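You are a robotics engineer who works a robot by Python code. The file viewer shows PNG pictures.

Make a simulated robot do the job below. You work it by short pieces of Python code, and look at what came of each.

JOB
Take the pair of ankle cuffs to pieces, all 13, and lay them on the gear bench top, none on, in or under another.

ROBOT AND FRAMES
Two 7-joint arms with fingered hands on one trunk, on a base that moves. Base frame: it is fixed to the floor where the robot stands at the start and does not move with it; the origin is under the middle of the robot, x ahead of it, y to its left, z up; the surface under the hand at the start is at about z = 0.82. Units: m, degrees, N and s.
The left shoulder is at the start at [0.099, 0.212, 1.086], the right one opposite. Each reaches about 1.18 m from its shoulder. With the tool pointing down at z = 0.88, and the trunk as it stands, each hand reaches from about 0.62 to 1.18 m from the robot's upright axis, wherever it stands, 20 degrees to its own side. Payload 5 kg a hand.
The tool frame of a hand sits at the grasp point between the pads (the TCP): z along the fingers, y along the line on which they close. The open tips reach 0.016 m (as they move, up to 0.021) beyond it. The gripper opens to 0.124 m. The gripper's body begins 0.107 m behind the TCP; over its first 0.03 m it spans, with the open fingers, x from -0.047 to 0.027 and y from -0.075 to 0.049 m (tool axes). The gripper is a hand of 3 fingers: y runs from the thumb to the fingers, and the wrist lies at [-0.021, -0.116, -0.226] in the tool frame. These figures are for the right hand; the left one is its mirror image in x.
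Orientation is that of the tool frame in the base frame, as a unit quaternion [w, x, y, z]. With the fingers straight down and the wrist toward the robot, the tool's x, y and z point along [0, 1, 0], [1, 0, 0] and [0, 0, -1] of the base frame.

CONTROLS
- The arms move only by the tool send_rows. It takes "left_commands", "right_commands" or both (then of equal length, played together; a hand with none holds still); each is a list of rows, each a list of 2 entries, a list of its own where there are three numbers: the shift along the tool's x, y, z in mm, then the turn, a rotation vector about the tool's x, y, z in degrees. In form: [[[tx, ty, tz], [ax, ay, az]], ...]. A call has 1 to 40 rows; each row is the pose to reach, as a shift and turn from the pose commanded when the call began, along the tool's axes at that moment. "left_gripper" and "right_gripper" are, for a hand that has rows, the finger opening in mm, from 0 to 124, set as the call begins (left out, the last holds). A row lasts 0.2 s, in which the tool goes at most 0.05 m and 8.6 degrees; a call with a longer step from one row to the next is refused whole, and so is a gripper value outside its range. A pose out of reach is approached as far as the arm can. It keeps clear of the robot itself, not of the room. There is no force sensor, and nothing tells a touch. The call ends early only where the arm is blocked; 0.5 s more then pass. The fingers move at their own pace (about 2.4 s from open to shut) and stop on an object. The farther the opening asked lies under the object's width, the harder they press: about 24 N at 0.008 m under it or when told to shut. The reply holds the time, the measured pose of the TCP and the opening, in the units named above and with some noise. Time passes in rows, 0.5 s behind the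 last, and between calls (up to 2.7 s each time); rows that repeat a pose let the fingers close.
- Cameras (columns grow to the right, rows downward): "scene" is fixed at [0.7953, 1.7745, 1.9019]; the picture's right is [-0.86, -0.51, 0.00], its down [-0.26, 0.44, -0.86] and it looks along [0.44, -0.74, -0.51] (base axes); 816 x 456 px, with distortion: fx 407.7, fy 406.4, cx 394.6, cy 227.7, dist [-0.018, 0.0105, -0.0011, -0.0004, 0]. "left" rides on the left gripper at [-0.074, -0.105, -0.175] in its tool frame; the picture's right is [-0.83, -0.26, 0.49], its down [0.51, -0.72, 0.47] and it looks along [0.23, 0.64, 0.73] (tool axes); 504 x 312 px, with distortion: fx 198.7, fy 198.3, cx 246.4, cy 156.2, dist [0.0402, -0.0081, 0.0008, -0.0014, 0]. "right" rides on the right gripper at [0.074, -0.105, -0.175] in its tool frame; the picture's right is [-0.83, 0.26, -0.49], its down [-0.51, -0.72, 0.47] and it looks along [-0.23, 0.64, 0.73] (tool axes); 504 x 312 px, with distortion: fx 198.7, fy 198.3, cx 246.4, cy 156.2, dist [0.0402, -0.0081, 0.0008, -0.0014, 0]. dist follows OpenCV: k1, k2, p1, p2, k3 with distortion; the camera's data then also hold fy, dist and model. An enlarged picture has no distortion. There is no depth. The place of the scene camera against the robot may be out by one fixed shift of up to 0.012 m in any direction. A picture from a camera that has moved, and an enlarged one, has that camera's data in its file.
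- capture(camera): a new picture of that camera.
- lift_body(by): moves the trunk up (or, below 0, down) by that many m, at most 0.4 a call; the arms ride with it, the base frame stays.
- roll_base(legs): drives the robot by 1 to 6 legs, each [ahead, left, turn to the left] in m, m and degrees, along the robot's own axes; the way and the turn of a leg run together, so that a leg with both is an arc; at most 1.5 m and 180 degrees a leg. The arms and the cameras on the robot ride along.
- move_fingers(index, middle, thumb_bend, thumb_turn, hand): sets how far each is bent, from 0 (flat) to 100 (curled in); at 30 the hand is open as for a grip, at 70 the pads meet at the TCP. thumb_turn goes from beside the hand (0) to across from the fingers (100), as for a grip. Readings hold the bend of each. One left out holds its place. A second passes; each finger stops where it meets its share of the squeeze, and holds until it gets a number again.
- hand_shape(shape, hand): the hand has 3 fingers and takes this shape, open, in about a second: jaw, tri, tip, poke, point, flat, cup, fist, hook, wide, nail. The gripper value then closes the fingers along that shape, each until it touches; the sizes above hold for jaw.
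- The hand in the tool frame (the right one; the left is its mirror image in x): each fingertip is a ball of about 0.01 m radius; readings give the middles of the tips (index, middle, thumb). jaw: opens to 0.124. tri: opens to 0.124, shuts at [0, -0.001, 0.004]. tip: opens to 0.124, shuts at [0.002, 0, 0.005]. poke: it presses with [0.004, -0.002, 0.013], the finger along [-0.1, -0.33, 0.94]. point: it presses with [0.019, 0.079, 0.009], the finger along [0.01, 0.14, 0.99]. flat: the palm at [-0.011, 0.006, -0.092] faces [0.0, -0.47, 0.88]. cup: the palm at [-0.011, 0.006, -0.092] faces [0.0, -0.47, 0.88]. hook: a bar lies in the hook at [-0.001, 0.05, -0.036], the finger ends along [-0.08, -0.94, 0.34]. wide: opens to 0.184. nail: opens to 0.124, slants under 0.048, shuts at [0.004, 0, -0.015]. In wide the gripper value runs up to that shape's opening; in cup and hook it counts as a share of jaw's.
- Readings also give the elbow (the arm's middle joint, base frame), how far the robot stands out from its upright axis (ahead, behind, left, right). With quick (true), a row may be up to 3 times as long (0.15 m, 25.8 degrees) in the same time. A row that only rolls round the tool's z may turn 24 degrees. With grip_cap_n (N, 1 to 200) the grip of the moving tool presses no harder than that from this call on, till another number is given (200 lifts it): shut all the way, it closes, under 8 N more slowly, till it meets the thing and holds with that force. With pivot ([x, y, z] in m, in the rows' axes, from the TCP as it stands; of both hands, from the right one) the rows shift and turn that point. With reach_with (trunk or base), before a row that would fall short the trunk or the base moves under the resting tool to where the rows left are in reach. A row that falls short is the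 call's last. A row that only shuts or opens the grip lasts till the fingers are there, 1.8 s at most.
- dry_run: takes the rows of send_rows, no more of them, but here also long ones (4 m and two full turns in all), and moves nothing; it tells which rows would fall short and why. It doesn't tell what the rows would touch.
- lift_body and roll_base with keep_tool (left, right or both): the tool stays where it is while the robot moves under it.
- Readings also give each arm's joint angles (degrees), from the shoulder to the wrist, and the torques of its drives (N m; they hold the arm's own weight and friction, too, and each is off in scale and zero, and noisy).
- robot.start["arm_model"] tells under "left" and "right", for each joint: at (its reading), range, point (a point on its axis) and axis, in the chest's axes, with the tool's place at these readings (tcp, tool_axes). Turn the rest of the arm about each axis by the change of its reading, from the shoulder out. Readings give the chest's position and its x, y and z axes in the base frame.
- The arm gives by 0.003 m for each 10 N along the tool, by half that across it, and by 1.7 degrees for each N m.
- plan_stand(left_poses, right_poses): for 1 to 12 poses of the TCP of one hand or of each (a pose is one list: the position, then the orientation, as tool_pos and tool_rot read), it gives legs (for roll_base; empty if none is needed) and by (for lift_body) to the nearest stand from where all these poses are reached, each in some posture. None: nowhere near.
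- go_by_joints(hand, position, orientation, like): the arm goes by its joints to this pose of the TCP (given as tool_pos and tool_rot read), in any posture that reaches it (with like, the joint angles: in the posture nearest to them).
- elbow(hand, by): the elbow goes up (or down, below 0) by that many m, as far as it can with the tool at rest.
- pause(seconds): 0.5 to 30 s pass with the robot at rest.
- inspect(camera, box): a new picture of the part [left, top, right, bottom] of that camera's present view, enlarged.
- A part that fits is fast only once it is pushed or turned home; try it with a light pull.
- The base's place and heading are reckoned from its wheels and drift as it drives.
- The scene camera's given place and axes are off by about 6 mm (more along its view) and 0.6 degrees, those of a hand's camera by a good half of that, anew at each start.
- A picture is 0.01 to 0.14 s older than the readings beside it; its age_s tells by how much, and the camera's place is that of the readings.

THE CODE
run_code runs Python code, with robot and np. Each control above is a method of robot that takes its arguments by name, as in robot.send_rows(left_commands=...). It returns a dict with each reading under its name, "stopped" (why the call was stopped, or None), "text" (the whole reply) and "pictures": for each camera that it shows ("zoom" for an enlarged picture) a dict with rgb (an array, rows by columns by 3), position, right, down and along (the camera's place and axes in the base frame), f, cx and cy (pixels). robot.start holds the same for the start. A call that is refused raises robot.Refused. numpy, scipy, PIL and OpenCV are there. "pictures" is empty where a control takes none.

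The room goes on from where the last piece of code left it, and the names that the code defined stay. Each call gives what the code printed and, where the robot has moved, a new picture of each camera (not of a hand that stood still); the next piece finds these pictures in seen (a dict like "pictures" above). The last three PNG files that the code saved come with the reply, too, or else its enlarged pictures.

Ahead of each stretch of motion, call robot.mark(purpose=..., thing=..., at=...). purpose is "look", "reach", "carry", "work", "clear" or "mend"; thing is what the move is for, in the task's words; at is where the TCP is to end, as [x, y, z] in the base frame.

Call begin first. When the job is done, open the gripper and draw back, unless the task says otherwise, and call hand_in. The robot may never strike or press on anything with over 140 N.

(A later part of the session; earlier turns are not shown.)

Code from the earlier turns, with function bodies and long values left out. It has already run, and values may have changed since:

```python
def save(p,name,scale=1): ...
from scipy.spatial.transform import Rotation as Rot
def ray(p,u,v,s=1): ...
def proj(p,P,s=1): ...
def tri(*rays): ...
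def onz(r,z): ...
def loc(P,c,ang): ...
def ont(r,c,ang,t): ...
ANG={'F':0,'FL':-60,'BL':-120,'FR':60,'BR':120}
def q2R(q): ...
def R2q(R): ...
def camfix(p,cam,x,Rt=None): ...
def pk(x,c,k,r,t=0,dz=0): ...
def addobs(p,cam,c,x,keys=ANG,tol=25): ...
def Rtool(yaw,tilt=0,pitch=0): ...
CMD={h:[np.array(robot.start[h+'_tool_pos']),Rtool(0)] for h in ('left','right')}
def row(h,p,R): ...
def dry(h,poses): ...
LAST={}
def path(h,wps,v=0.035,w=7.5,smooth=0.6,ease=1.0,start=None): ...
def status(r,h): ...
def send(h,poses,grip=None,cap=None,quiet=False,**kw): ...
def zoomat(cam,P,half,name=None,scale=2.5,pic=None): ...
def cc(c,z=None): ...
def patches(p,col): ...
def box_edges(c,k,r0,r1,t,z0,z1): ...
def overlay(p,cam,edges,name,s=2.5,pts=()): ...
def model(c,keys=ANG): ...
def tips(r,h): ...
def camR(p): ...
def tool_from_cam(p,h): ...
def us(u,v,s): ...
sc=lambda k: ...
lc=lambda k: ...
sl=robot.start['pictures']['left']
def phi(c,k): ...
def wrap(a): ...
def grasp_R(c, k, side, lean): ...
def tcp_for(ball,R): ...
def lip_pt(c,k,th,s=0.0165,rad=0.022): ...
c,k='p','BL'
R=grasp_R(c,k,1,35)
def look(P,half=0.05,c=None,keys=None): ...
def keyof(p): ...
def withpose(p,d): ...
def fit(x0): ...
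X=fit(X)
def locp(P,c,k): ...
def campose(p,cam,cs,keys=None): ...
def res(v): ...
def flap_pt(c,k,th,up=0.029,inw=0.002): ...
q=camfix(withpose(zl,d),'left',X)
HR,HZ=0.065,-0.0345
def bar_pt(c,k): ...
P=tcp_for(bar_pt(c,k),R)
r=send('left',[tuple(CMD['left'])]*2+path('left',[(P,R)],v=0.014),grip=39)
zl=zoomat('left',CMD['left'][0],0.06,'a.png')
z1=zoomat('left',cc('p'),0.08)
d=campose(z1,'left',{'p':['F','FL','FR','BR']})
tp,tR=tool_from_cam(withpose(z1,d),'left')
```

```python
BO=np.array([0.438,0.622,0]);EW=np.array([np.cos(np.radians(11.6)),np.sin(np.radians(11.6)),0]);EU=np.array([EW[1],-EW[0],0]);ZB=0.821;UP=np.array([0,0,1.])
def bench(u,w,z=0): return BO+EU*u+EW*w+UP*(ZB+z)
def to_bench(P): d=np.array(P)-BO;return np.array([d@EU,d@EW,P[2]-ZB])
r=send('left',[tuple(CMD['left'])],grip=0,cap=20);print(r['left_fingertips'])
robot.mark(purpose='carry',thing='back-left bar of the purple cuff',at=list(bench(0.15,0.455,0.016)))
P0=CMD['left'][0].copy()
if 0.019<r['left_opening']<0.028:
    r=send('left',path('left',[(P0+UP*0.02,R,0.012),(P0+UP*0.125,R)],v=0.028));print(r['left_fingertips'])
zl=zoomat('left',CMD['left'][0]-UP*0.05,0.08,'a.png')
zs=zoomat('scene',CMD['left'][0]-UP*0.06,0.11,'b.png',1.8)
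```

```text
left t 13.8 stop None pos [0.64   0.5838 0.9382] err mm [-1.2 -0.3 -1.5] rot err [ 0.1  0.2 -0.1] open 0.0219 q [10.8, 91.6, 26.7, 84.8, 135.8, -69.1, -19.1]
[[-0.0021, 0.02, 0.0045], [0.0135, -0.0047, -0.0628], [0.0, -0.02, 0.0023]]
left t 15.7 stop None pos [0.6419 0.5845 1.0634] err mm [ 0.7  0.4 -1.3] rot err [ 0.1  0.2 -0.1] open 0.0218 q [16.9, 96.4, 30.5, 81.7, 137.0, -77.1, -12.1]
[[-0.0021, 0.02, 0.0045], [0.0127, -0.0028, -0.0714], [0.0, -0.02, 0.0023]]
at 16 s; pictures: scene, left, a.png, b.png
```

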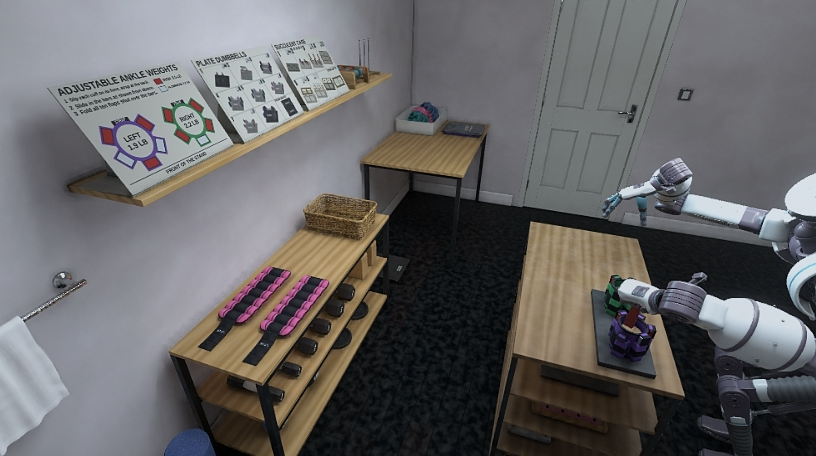

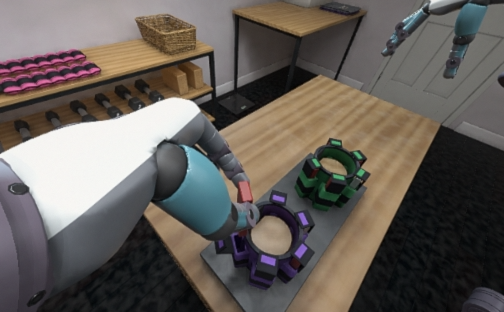

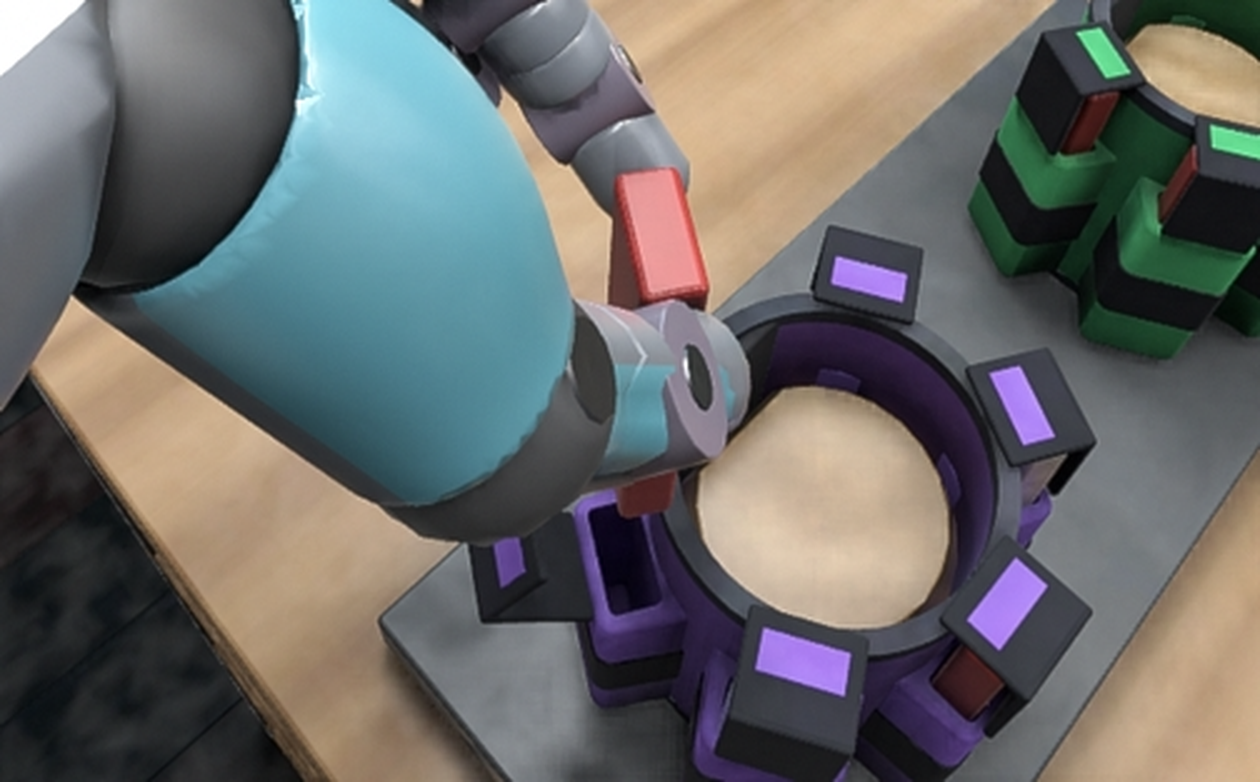

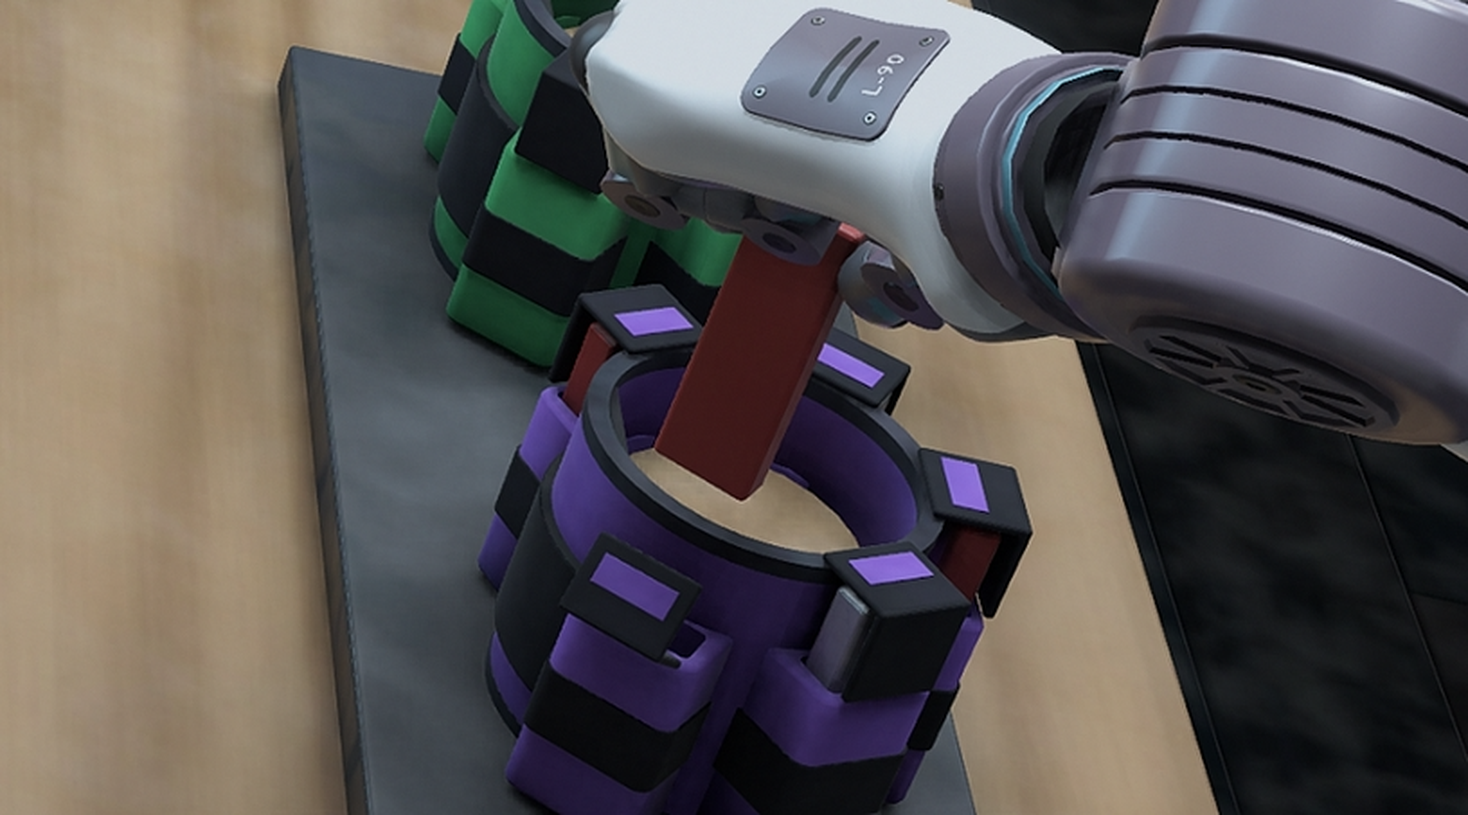

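```python
qs=camfix(zs,'scene',X);ql=camfix(zl,'left',X)
ball=np.array(r['left_tool_pos'])+R@np.array([-0.001,0,0.0035])
print('ball',locp(ball,c,k))
for a,b in (((743,500),(620,516)),((763,485),(668,512))):
    P,e=tri(ray(qs,*a,1.8),ray(ql,*b,2.5));print(locp(P,c,k),e)
print('top',locp(tri(ray(qs,851,238,1.8),ray(ql,642,296,2.5))[0],c,k))
print(locp(ont(ray(qs,655,450,1.8),X[3:5],phi(c,k),-0.012),c,k))
LAYYAW=11.6
def lay_geom(u,w,side,Lb,alpha,off=0.0065):
    """ball position when the bar's low edge rests on the bench; u = bar centre"""
    dirv=-EU*side                      # direction in which the bar's lower end points
    foot=bench(u,w)+dirv*0.05
    a=np.radians(alpha)
    return foot-dirv*(Lb*np.sin(a)-off*np.cos(a))+UP*(Lb*np.cos(a)+off*np.sin(a))
Rl=Rtool(LAYYAW,10)
print(dry('left',[(tcp_for(lay_geom(0.11,0.455,1,0.088,a),Rl)+UP*h,Rl) for a,h in ((45,0.1),(45,0),(87,0))]))
```

```text
ball [ 56.8162  -0.5228 105.065 ]
[62.496  10.8479 24.126 ] [0.1, 0.1]
[52.0103 12.155  23.7983] [0.2, 0.2]
top [ 62.8268  10.8344 119.0387]
[ 68.0673 -12.      29.2054]
every row is in reach
left fingertips at the last pose, as now bent (base frame): [[0.933, 0.571, 0.831], [0.91, 0.567, 0.908], [0.893, 0.564, 0.833]]
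at 16 s; pictures: scene
```

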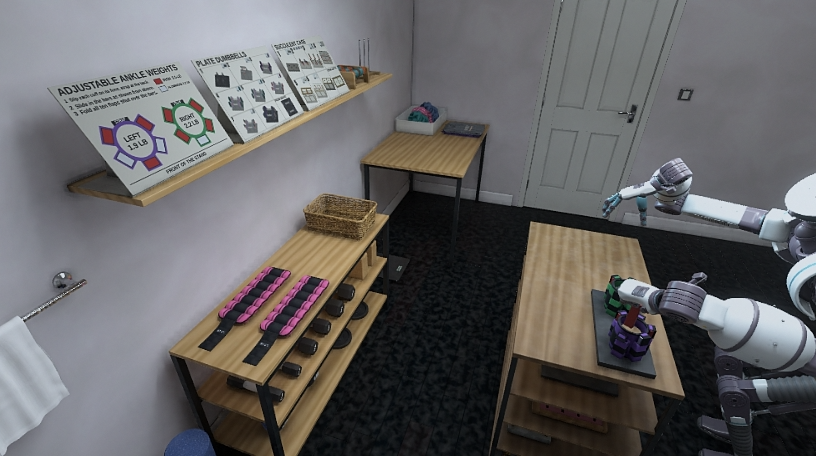

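```python
AM=robot.start['arm_model']
def fk(h,q,chest):
    m=AM[h];T=np.eye(4);pts=[];axs=[]
    for i in range(7):
        p=np.array(m['point'][i]);a=np.array(m['axis'][i]);a/=np.linalg.norm(a)
        pts.append(T[:3,:3]@p+T[:3,3]);axs.append(T[:3,:3]@a)
        Rr=Rot.from_rotvec(a*np.radians(q[i]-m['at'][i])).as_matrix()
        Ti=np.eye(4);Ti[:3,:3]=Rr;Ti[:3,3]=p-Rr@p;T=T@Ti
    cp,cA=np.array(chest[0]),np.array(chest[1]).T
    return cp+cA@(T[:3,:3]@np.array(m['tcp'])+T[:3,3]),cA@T[:3,:3]@np.array(m['tool_axes']).T,np.array([cp+cA@p for p in pts]),np.array([cA@a for a in axs])
def chest(r): return (r['chest position'],r['chest axes'])
def ik(h,q,p,R,ch):
    q=np.array(q,float)
    for it in range(60):
        t,Rt,pts,axs=fk(h,q,ch)
        U,_,Vt=np.linalg.svd(Rt);Rt=U@Vt
        e=np.r_[p-t,Rot.from_matrix(R@Rt.T).as_rotvec()*0.3]
        if np.linalg.norm(e)<1e-4: break
        J=np.stack([np.r_[np.cross(axs[i],t-pts[i]),axs[i]*0.3] for i in range(7)],1)
        dq=J.T@np.linalg.solve(J@J.T+1e-4*np.eye(6),e);dq*=min(1,0.1/np.abs(dq).max());q+=np.degrees(dq)
    return q
t,Rt,pts,axs=fk('left',r['left_joint angles'],chest(r));print(t,r['left_tool_pos']);print(pts,r['left_elbow'])
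za=robot.inspect(camera='scene',box=[610,250,816,390])['pictures']['zoom']
el,wr=pts[3],pts[5]
overlay(za,'scene',[('yellow',[(pts[i],pts[i+1]) for i in range(1,6)])],'a.png',1.8,[(wr,0.06),(pts[4],0.07),(el,0.07),((pts[4]+wr)/2,0.07)])
qq=r['left_joint angles']
for a,h in ((45,0.1),(45,0),(87,0)):
    qq=ik('left',qq,tcp_for(lay_geom(0.11,0.455,1,0.081,a),Rl)+UP*h,Rl,chest(r));pts2=fk('left',qq,chest(r))[2];print(np.round(qq),[to_bench(pts2[i]) for i in (3,4,5)])
```

```text
[0.6417 0.584  1.0636] [0.6419, 0.5845, 1.0634]
[[0.0995 0.128  1.0865]
 [0.0995 0.2118 1.0865]
 [0.1049 0.3545 1.1016]
 [0.1523 0.6852 1.1437]
 [0.2864 0.7331 1.1754]
 [0.5791 0.7594 1.2369]
 [0.6023 0.7251 1.2008]] [0.1501, 0.6862, 1.1466]
[ -7. 137.  17.  71. 112. -39.  21.] [array([ 0.0775, -0.086 ,  0.5041]), array([0.0788, 0.0585, 0.4846]), array([0.1317, 0.3393, 0.3921])]
[-13. 138.  14.  74. 107. -30.  28.] [array([ 0.0845, -0.0616,  0.4749]), array([0.0846, 0.0778, 0.4321]), array([0.1317, 0.3393, 0.2921])]
[-17. 141.  11.  75. 104. -24.  37.] [array([ 0.1115, -0.0392,  0.4663]), array([0.1136, 0.0952, 0.4097]), array([0.1596, 0.3393, 0.2409])]
at 16 s; pictures: a.png
```

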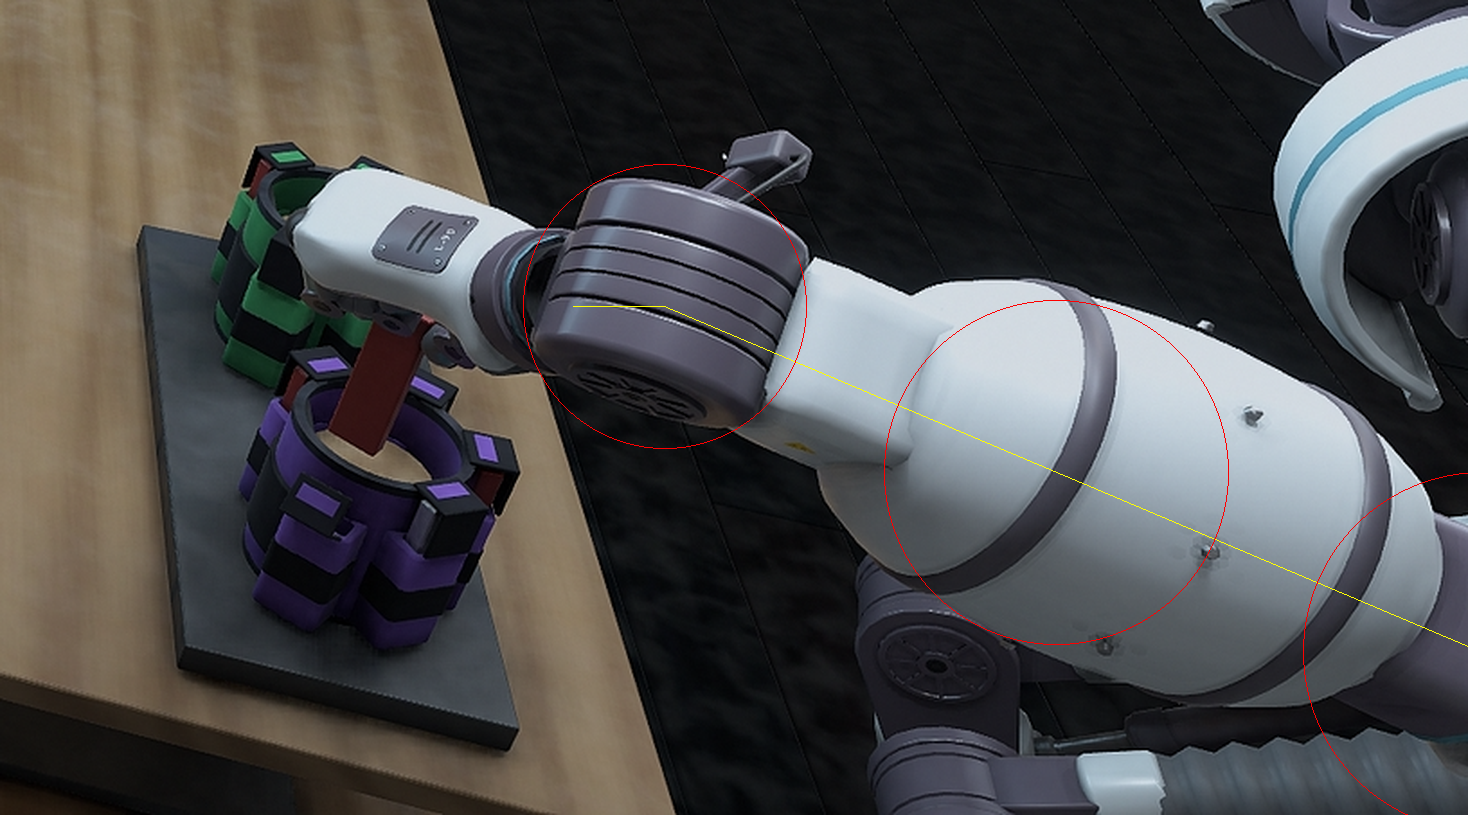

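```python
LB=0.081
def slerp(R0,R1,f): return R0@Rot.from_rotvec(Rot.from_matrix(R0.T@R1).as_rotvec()*f).as_matrix()
u,w,side=0.11,0.455,1
Pt=tcp_for(lay_geom(u,w,side,LB,45,0.005),Rl)
P0=CMD['left'][0].copy()
mid=P0*0.35+Pt*0.65;mid[2]=P0[2]-0.02
r=send('left',path('left',[(mid,slerp(R,Rl,0.7)),(Pt+UP*0.032,Rl)],v=0.035,smooth=1.0,ease=2));print(r['left_fingertips'],to_bench(r['left_elbow']))
zl=zoomat('left',CMD['left'][0]-UP*0.04,0.07,'a.png')
zs=zoomat('scene',CMD['left'][0]-UP*0.03,0.09,'b.png',1.8)
```

```text
left t 18.6 stop None pos [0.9065 0.6004 0.9174] err mm [-0.2 -0.9 -0.8] rot err [ 0.1 -0.4  0. ] open 0.0208 q [-12.3, 134.8, 19.7, 73.0, 103.6, -35.2, 27.7]
[[-0.0021, 0.02, 0.0045], [0.0127, -0.0028, -0.0714], [-0.0027, -0.0196, 0.0034]] [ 0.0664 -0.0746  0.4704]
at 19 s; pictures: scene, left, a.png, b.png
```

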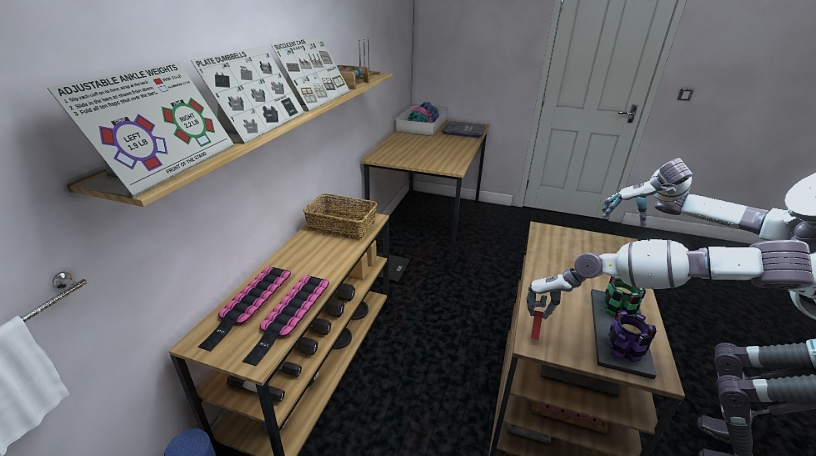

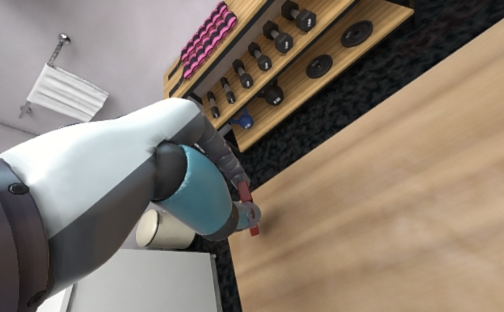

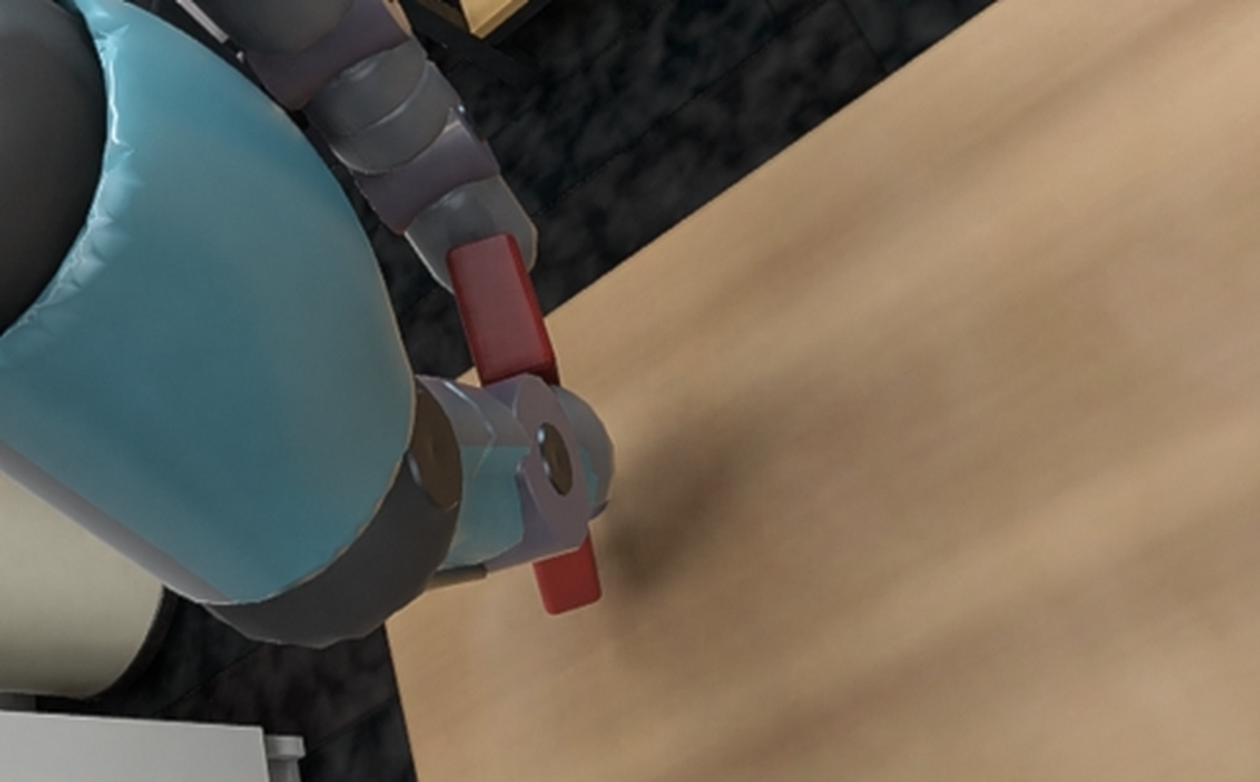

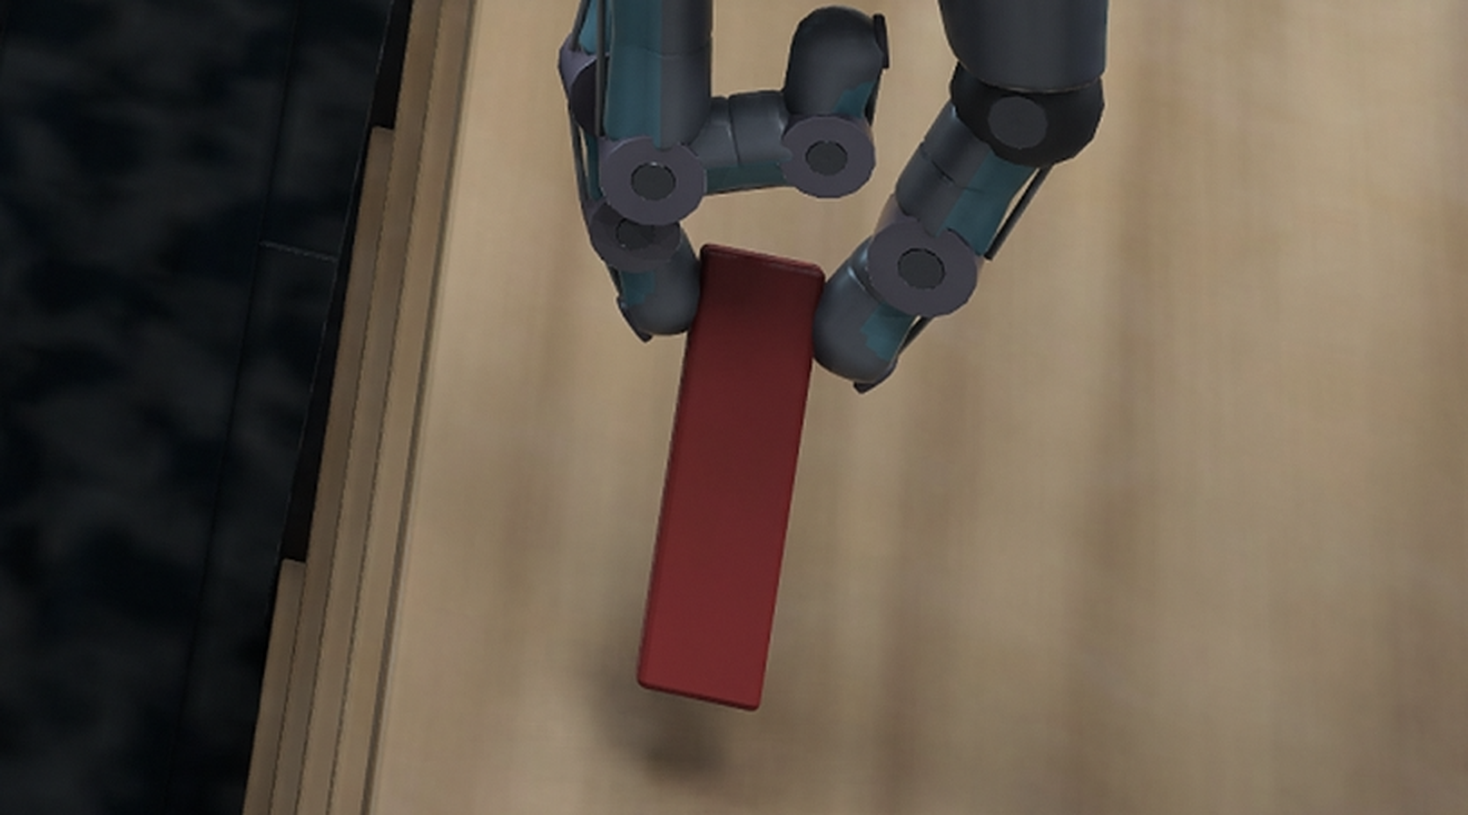

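```python
qs=camfix(zs,'scene',X);ql=camfix(zl,'left',X)
ball=np.array(r['left_tool_pos'])+Rl@np.array([-0.002,0,0.004])
Pb,e=tri(ray(qs,758,706,1.8),ray(ql,549,613,2.5));Pt_,e2=tri(ray(qs,823,276,1.8),ray(ql,482,382,2.5))
print(to_bench(Pb),e,to_bench(Pt_),e2,to_bench(ball),np.linalg.norm(Pb-Pt_),np.degrees(np.arccos((Pt_-Pb)[2]/np.linalg.norm(Pb-Pt_))))
for uv in ((640,684),(704,250)): 
    o,dd=ray(qs,*uv,1.8);s_=((bench(0,0.467)-o)@EW)/(dd@EW);print(to_bench(o+s_*dd))
```

```text
[0.0648 0.4401 0.0283] [0.3, 0.3] [0.1173 0.443  0.1071] [0.4, 0.4] [0.1166 0.4546 0.0921] 0.09482252314116864 33.72421921852565
[0.0386 0.467  0.0507]
[0.124  0.467  0.1011]
at 19 s; pictures: none, as the robot has not moved
```

```python
def lay_arc(u,w,side,a0=33):
    out=[]
    for a in np.linspace(a0,86,8):
        b=lay_geom(u,w,side,LB,a,0.005)
        b[2]=max(b[2]-0.001,ZB+0.011)
        out.append((tcp_for(b,Rtool(LAYYAW,10*side)),Rtool(LAYYAW,10*side),0.016))
    return out
u=0.124
r=send('left',path('left',lay_arc(u,w,side),smooth=0.4,ease=1.5));print(r['left_fingertips'],to_bench(r['left_tool_pos']))
zl=zoomat('left',CMD['left'][0],0.06,'a.png')
zs=zoomat('scene',CMD['left'][0]-EU*0.03,0.07,'b.png',1.8)
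```

```text
left t 20.7 stop None pos [0.9142 0.5621 0.8376] err mm [-0.7  0.7  1.2] rot err [-0.3  0.  -0.1] open 0.0199 q [-19.9, 135.2, 23.6, 75.8, 90.6, -32.4, 41.8]
[[-0.0013, 0.0191, 0.0056], [0.0127, -0.0028, -0.0714], [-0.0029, -0.0189, 0.0028]] [0.1544 0.4544 0.0166]
at 21 s; pictures: scene, left, a.png, b.png
```

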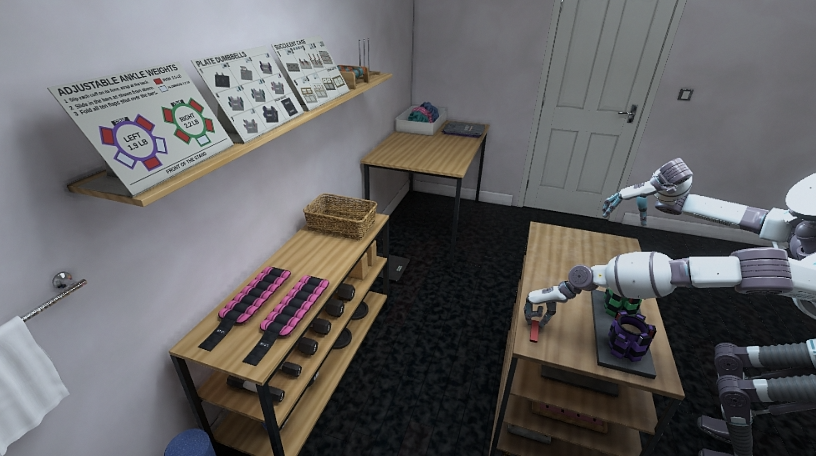

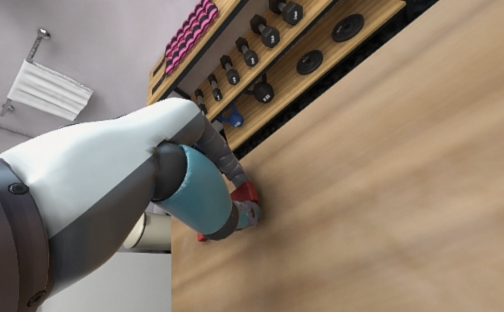

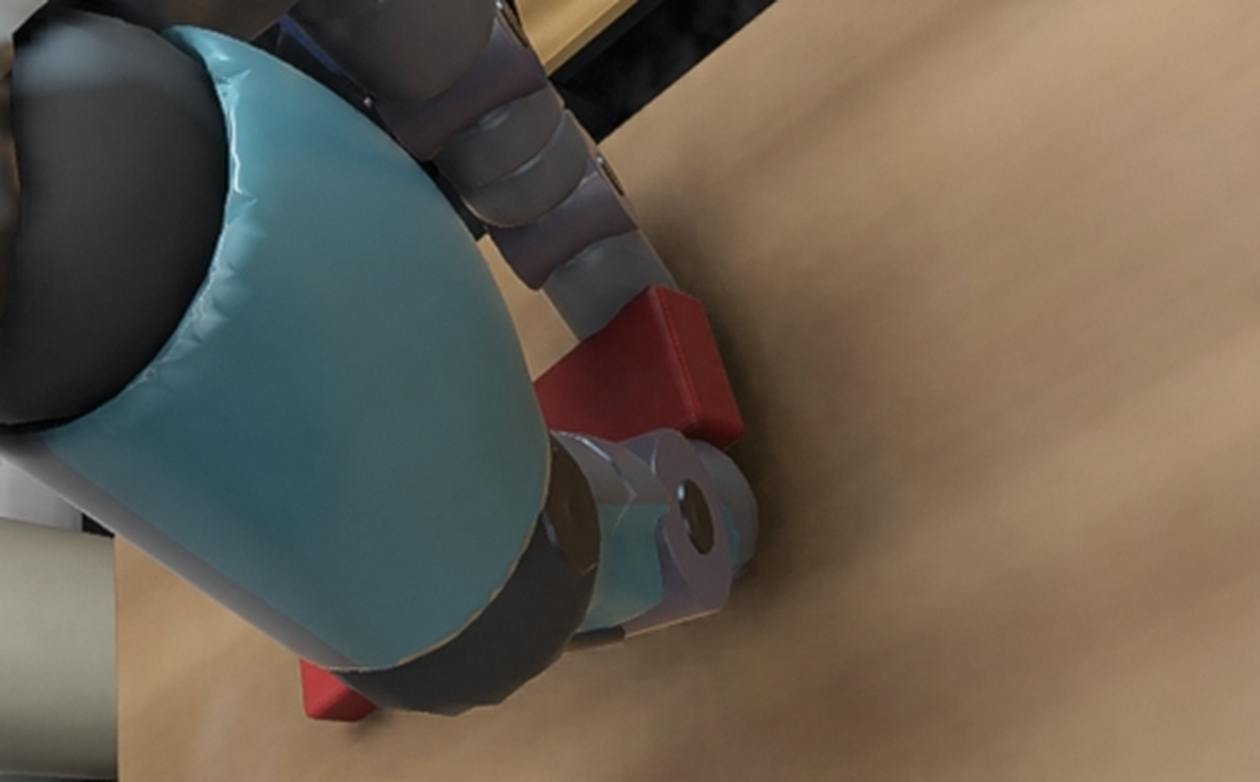

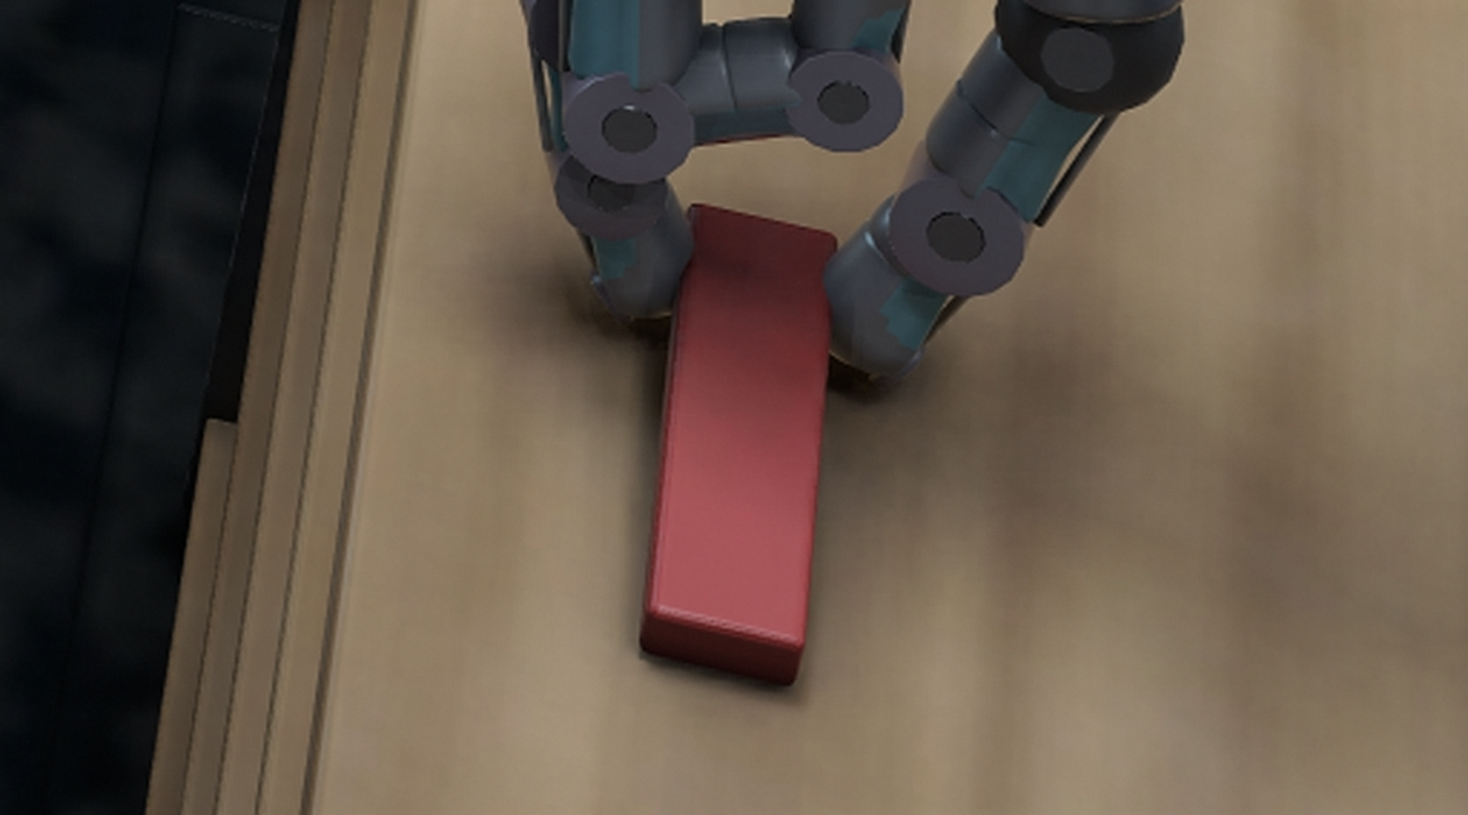

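```python
BALL=np.array([-0.001,0,0.004])
SIDE={'BL':1,'FL':1,'F':-1,'FR':-1,'BR':-1}
LEAN=35
closed={'p':['F','FL','FR','BR'],'g':list(ANG)}
OFF=np.zeros(3)
def flap_pt(c,k,th,up=0.0285,inw=0.0005):
    a=np.radians(th)
    return pk(X,c,k,HR-inw*np.cos(a)+up*np.sin(a),0,HZ+inw*np.sin(a)+up*np.cos(a))
def bar_pt(c,k): return pk(X,c,k,0.0555,0,-0.020)
def check(c,k,name='a.png'):
    z1=zoomat('left',cc(c),0.085)
    d=campose(z1,'left',{c:closed[c]}) if closed[c] else np.zeros(6)
    tp,tR=tool_from_cam(withpose(z1,d),'left')
    print('tips r,t,dz',[np.round(locp(tp+tR@np.array(LAST['r']['left_fingertips'][i]),c,k),1) for i in (0,2)])
    zoomat('left',CMD['left'][0],0.065,name)
    dl=tp-CMD['left'][0];print('tool-cmd in cuff frame',np.round(dl*1000,1))
    return dl
def to_flap_path(c,k):
    R=grasp_R(c,k,SIDE[k],LEAN);P=tcp_for(flap_pt(c,k,0),R)
    P0,R0=CMD['left'];pre=P+UP*0.03-R[:,2]*0.012
    a=P0+UP*0.06;b=P0*0.7+pre*0.3;b[2]=1.0;m=P0*0.25+pre*0.75;m[2]=1.012
    return path('left',[(P0+UP*0.025,R0,0.02),(a+(b-a)*0.1,slerp(R0,R,0.1)),(b,slerp(R0,R,0.45)),(m,slerp(R0,R,0.85)),(pre,R),(P,R,0.016)],v=0.04,w=8,smooth=0.7,ease=1.5)
def release_and_go(c,k,thing):
    robot.mark(purpose='clear',thing=thing,at=list(CMD['left'][0]+UP*0.06))
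    send('left',[tuple(CMD['left'])],grip=41,quiet=True)
    pth=to_flap_path(c,k)
    print(dry('left',pth).split('\n')[0],len(pth))
    robot.mark(purpose='reach',thing=NAME[k]+' flap of the '+NAME[c]+' cuff',at=list(pth[-1][0]))
    return send('left',pth)
NAME={'p':'purple','g':'green','F':'front','FL':'front-left','BL':'back-left','FR':'front-right','BR':'back-right'}
c,k='p','FL'
print(dry('left',to_flap_path(c,k)))
r=release_and_go(c,k,'back-left bar of the purple cuff')
dl=check(c,k)
zs=zoomat('scene',bench(0.15,0.3,0.05),0.2,'b.png',1.5)
```

```text
every row is in reach
left fingertips at the last pose, as now bent (base frame): [[0.594, 0.588, 0.949], [0.541, 0.614, 1.004], [0.565, 0.563, 0.951]]
every row is in reach 16
left t 26.8 stop None pos [0.5785 0.578  0.9522] err mm [ 0.8 -0.7 -0.5] rot err [-0.1 -0.1 -0.1] open 0.0407 q [24.8, 53.3, 48.4, 123.9, 62.8, -86.2, 56.9]
4 obs; nuis [-0.5 -2.8  0.8] res [ 0.04  0.15  0.   -0.05  0.12 -0.02 -0.19 -0.05]
tips r,t,dz [array([ 62.5, -28.2,  -5.7]), array([64.1, 32.7, -4.5])]
tool-cmd in cuff frame [-0.4 -2.   0.9]
at 27 s; pictures: scene, left, a.png, b.png
```

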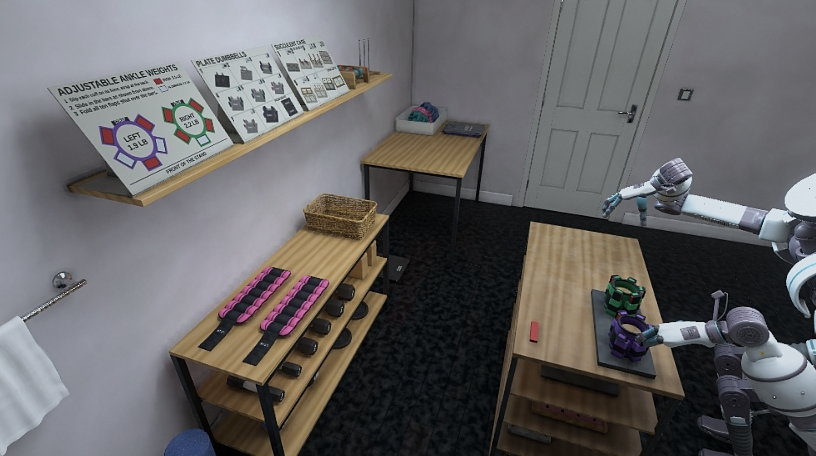

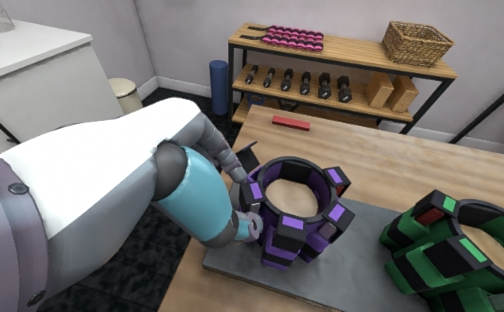

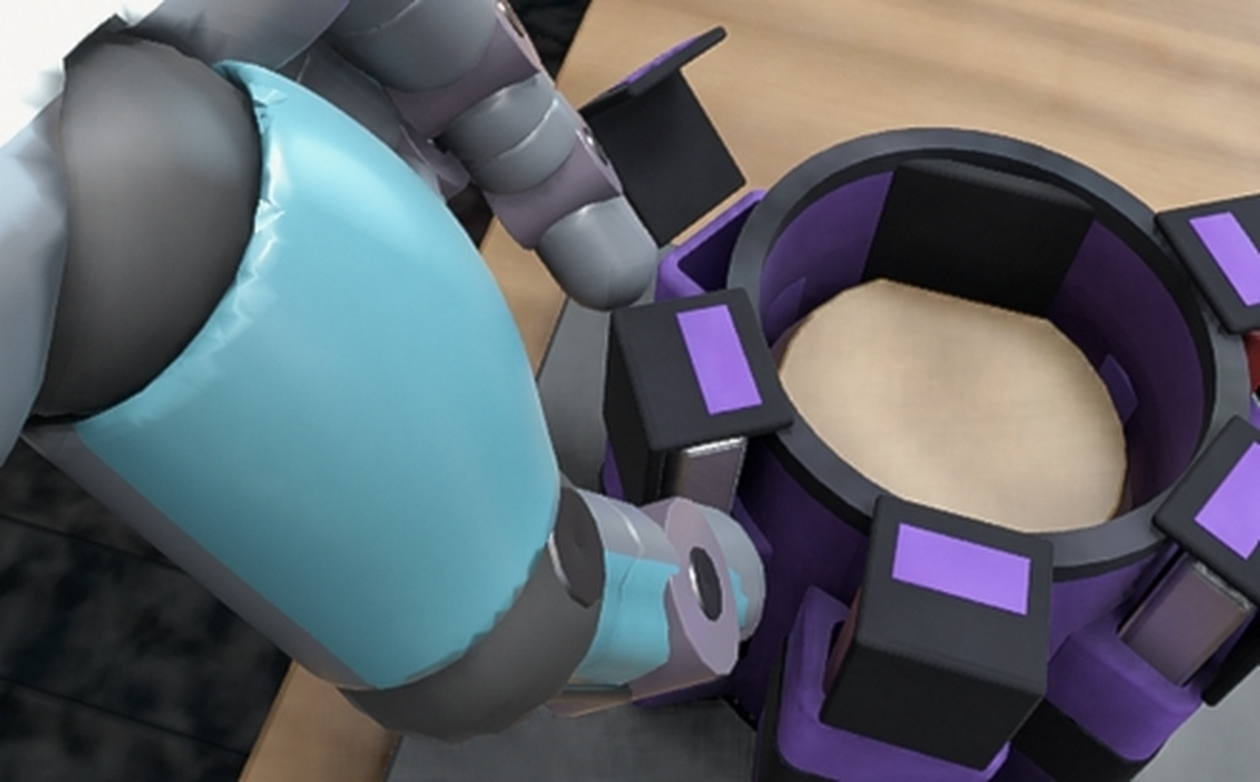

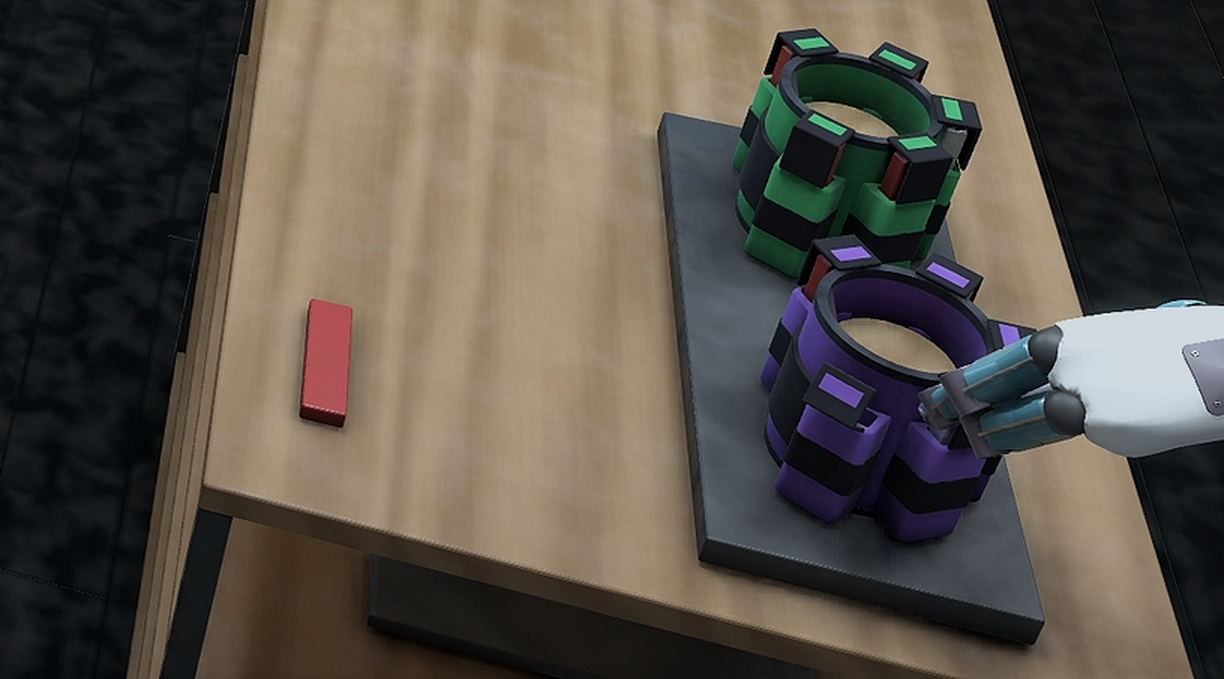

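```python
def shift_cuff(c,dl,g=1.0):
    i=0 if c=='g' else 3
    X[i:i+2]-=g*dl[:2]
def open_flap(c,k,amax=80):
    R=CMD['left'][1]
    robot.mark(purpose='work',thing=NAME[k]+' flap of the '+NAME[c]+' cuff',at=list(tcp_for(flap_pt(c,k,amax),R)))
    r=send('left',[tuple(CMD['left'])],grip=0,cap=8,quiet=True);print('pinch',r['left_opening'])
    assert 0.02<r['left_opening']<0.031
    r=send('left',[(tcp_for(flap_pt(c,k,th),R),R) for th in np.array([.08,.27,.5,.73,.92,1])*amax]);print('elbow',r['left_elbow'])
    closed[c].remove(k)
    assert r['left_opening']>0.019
    P=tcp_for(bar_pt(c,k),R)
    robot.mark(purpose='reach',thing=NAME[k]+' bar of the '+NAME[c]+' cuff',at=list(P))
    return send('left',[tuple(CMD['left'])]*2+path('left',[(P,R)],v=0.015),grip=39)
shift_cuff(c,dl)
r=open_flap(c,k)
dl=check(c,k)
zs=zoomat('scene',CMD['left'][0],0.08,'b.png',1.5)
```

```text
pinch 0.022
left t 30.1 stop None pos [0.5583 0.6018 0.9296] err mm [-0.9 -0.2 -0.1] rot err [-0.3 -0.  -0.2] open 0.0214 q [22.4, 49.6, 52.0, 122.9, 63.1, -85.7, 51.6]
elbow [0.0515, 0.5951, 0.8003]
left t 32.8 stop None pos [0.583  0.5764 0.9404] err mm [-1.1  2.4  1.7] rot err [-0.2  0.1 -0.1] open 0.0374 q [24.7, 52.6, 46.9, 123.9, 61.4, -85.0, 56.8]
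3 obs; nuis [ 1.  -0.   0.7] res [-0.15 -0.18  0.07  0.02  0.06  0.11]
tips r,t,dz [array([ 56.5, -29.9, -21. ]), array([ 58.7,  29.2, -19.2])]
tool-cmd in cuff frame [-0.9  2.3  1.1]
at 33 s; pictures: scene, left, a.png, b.png
```

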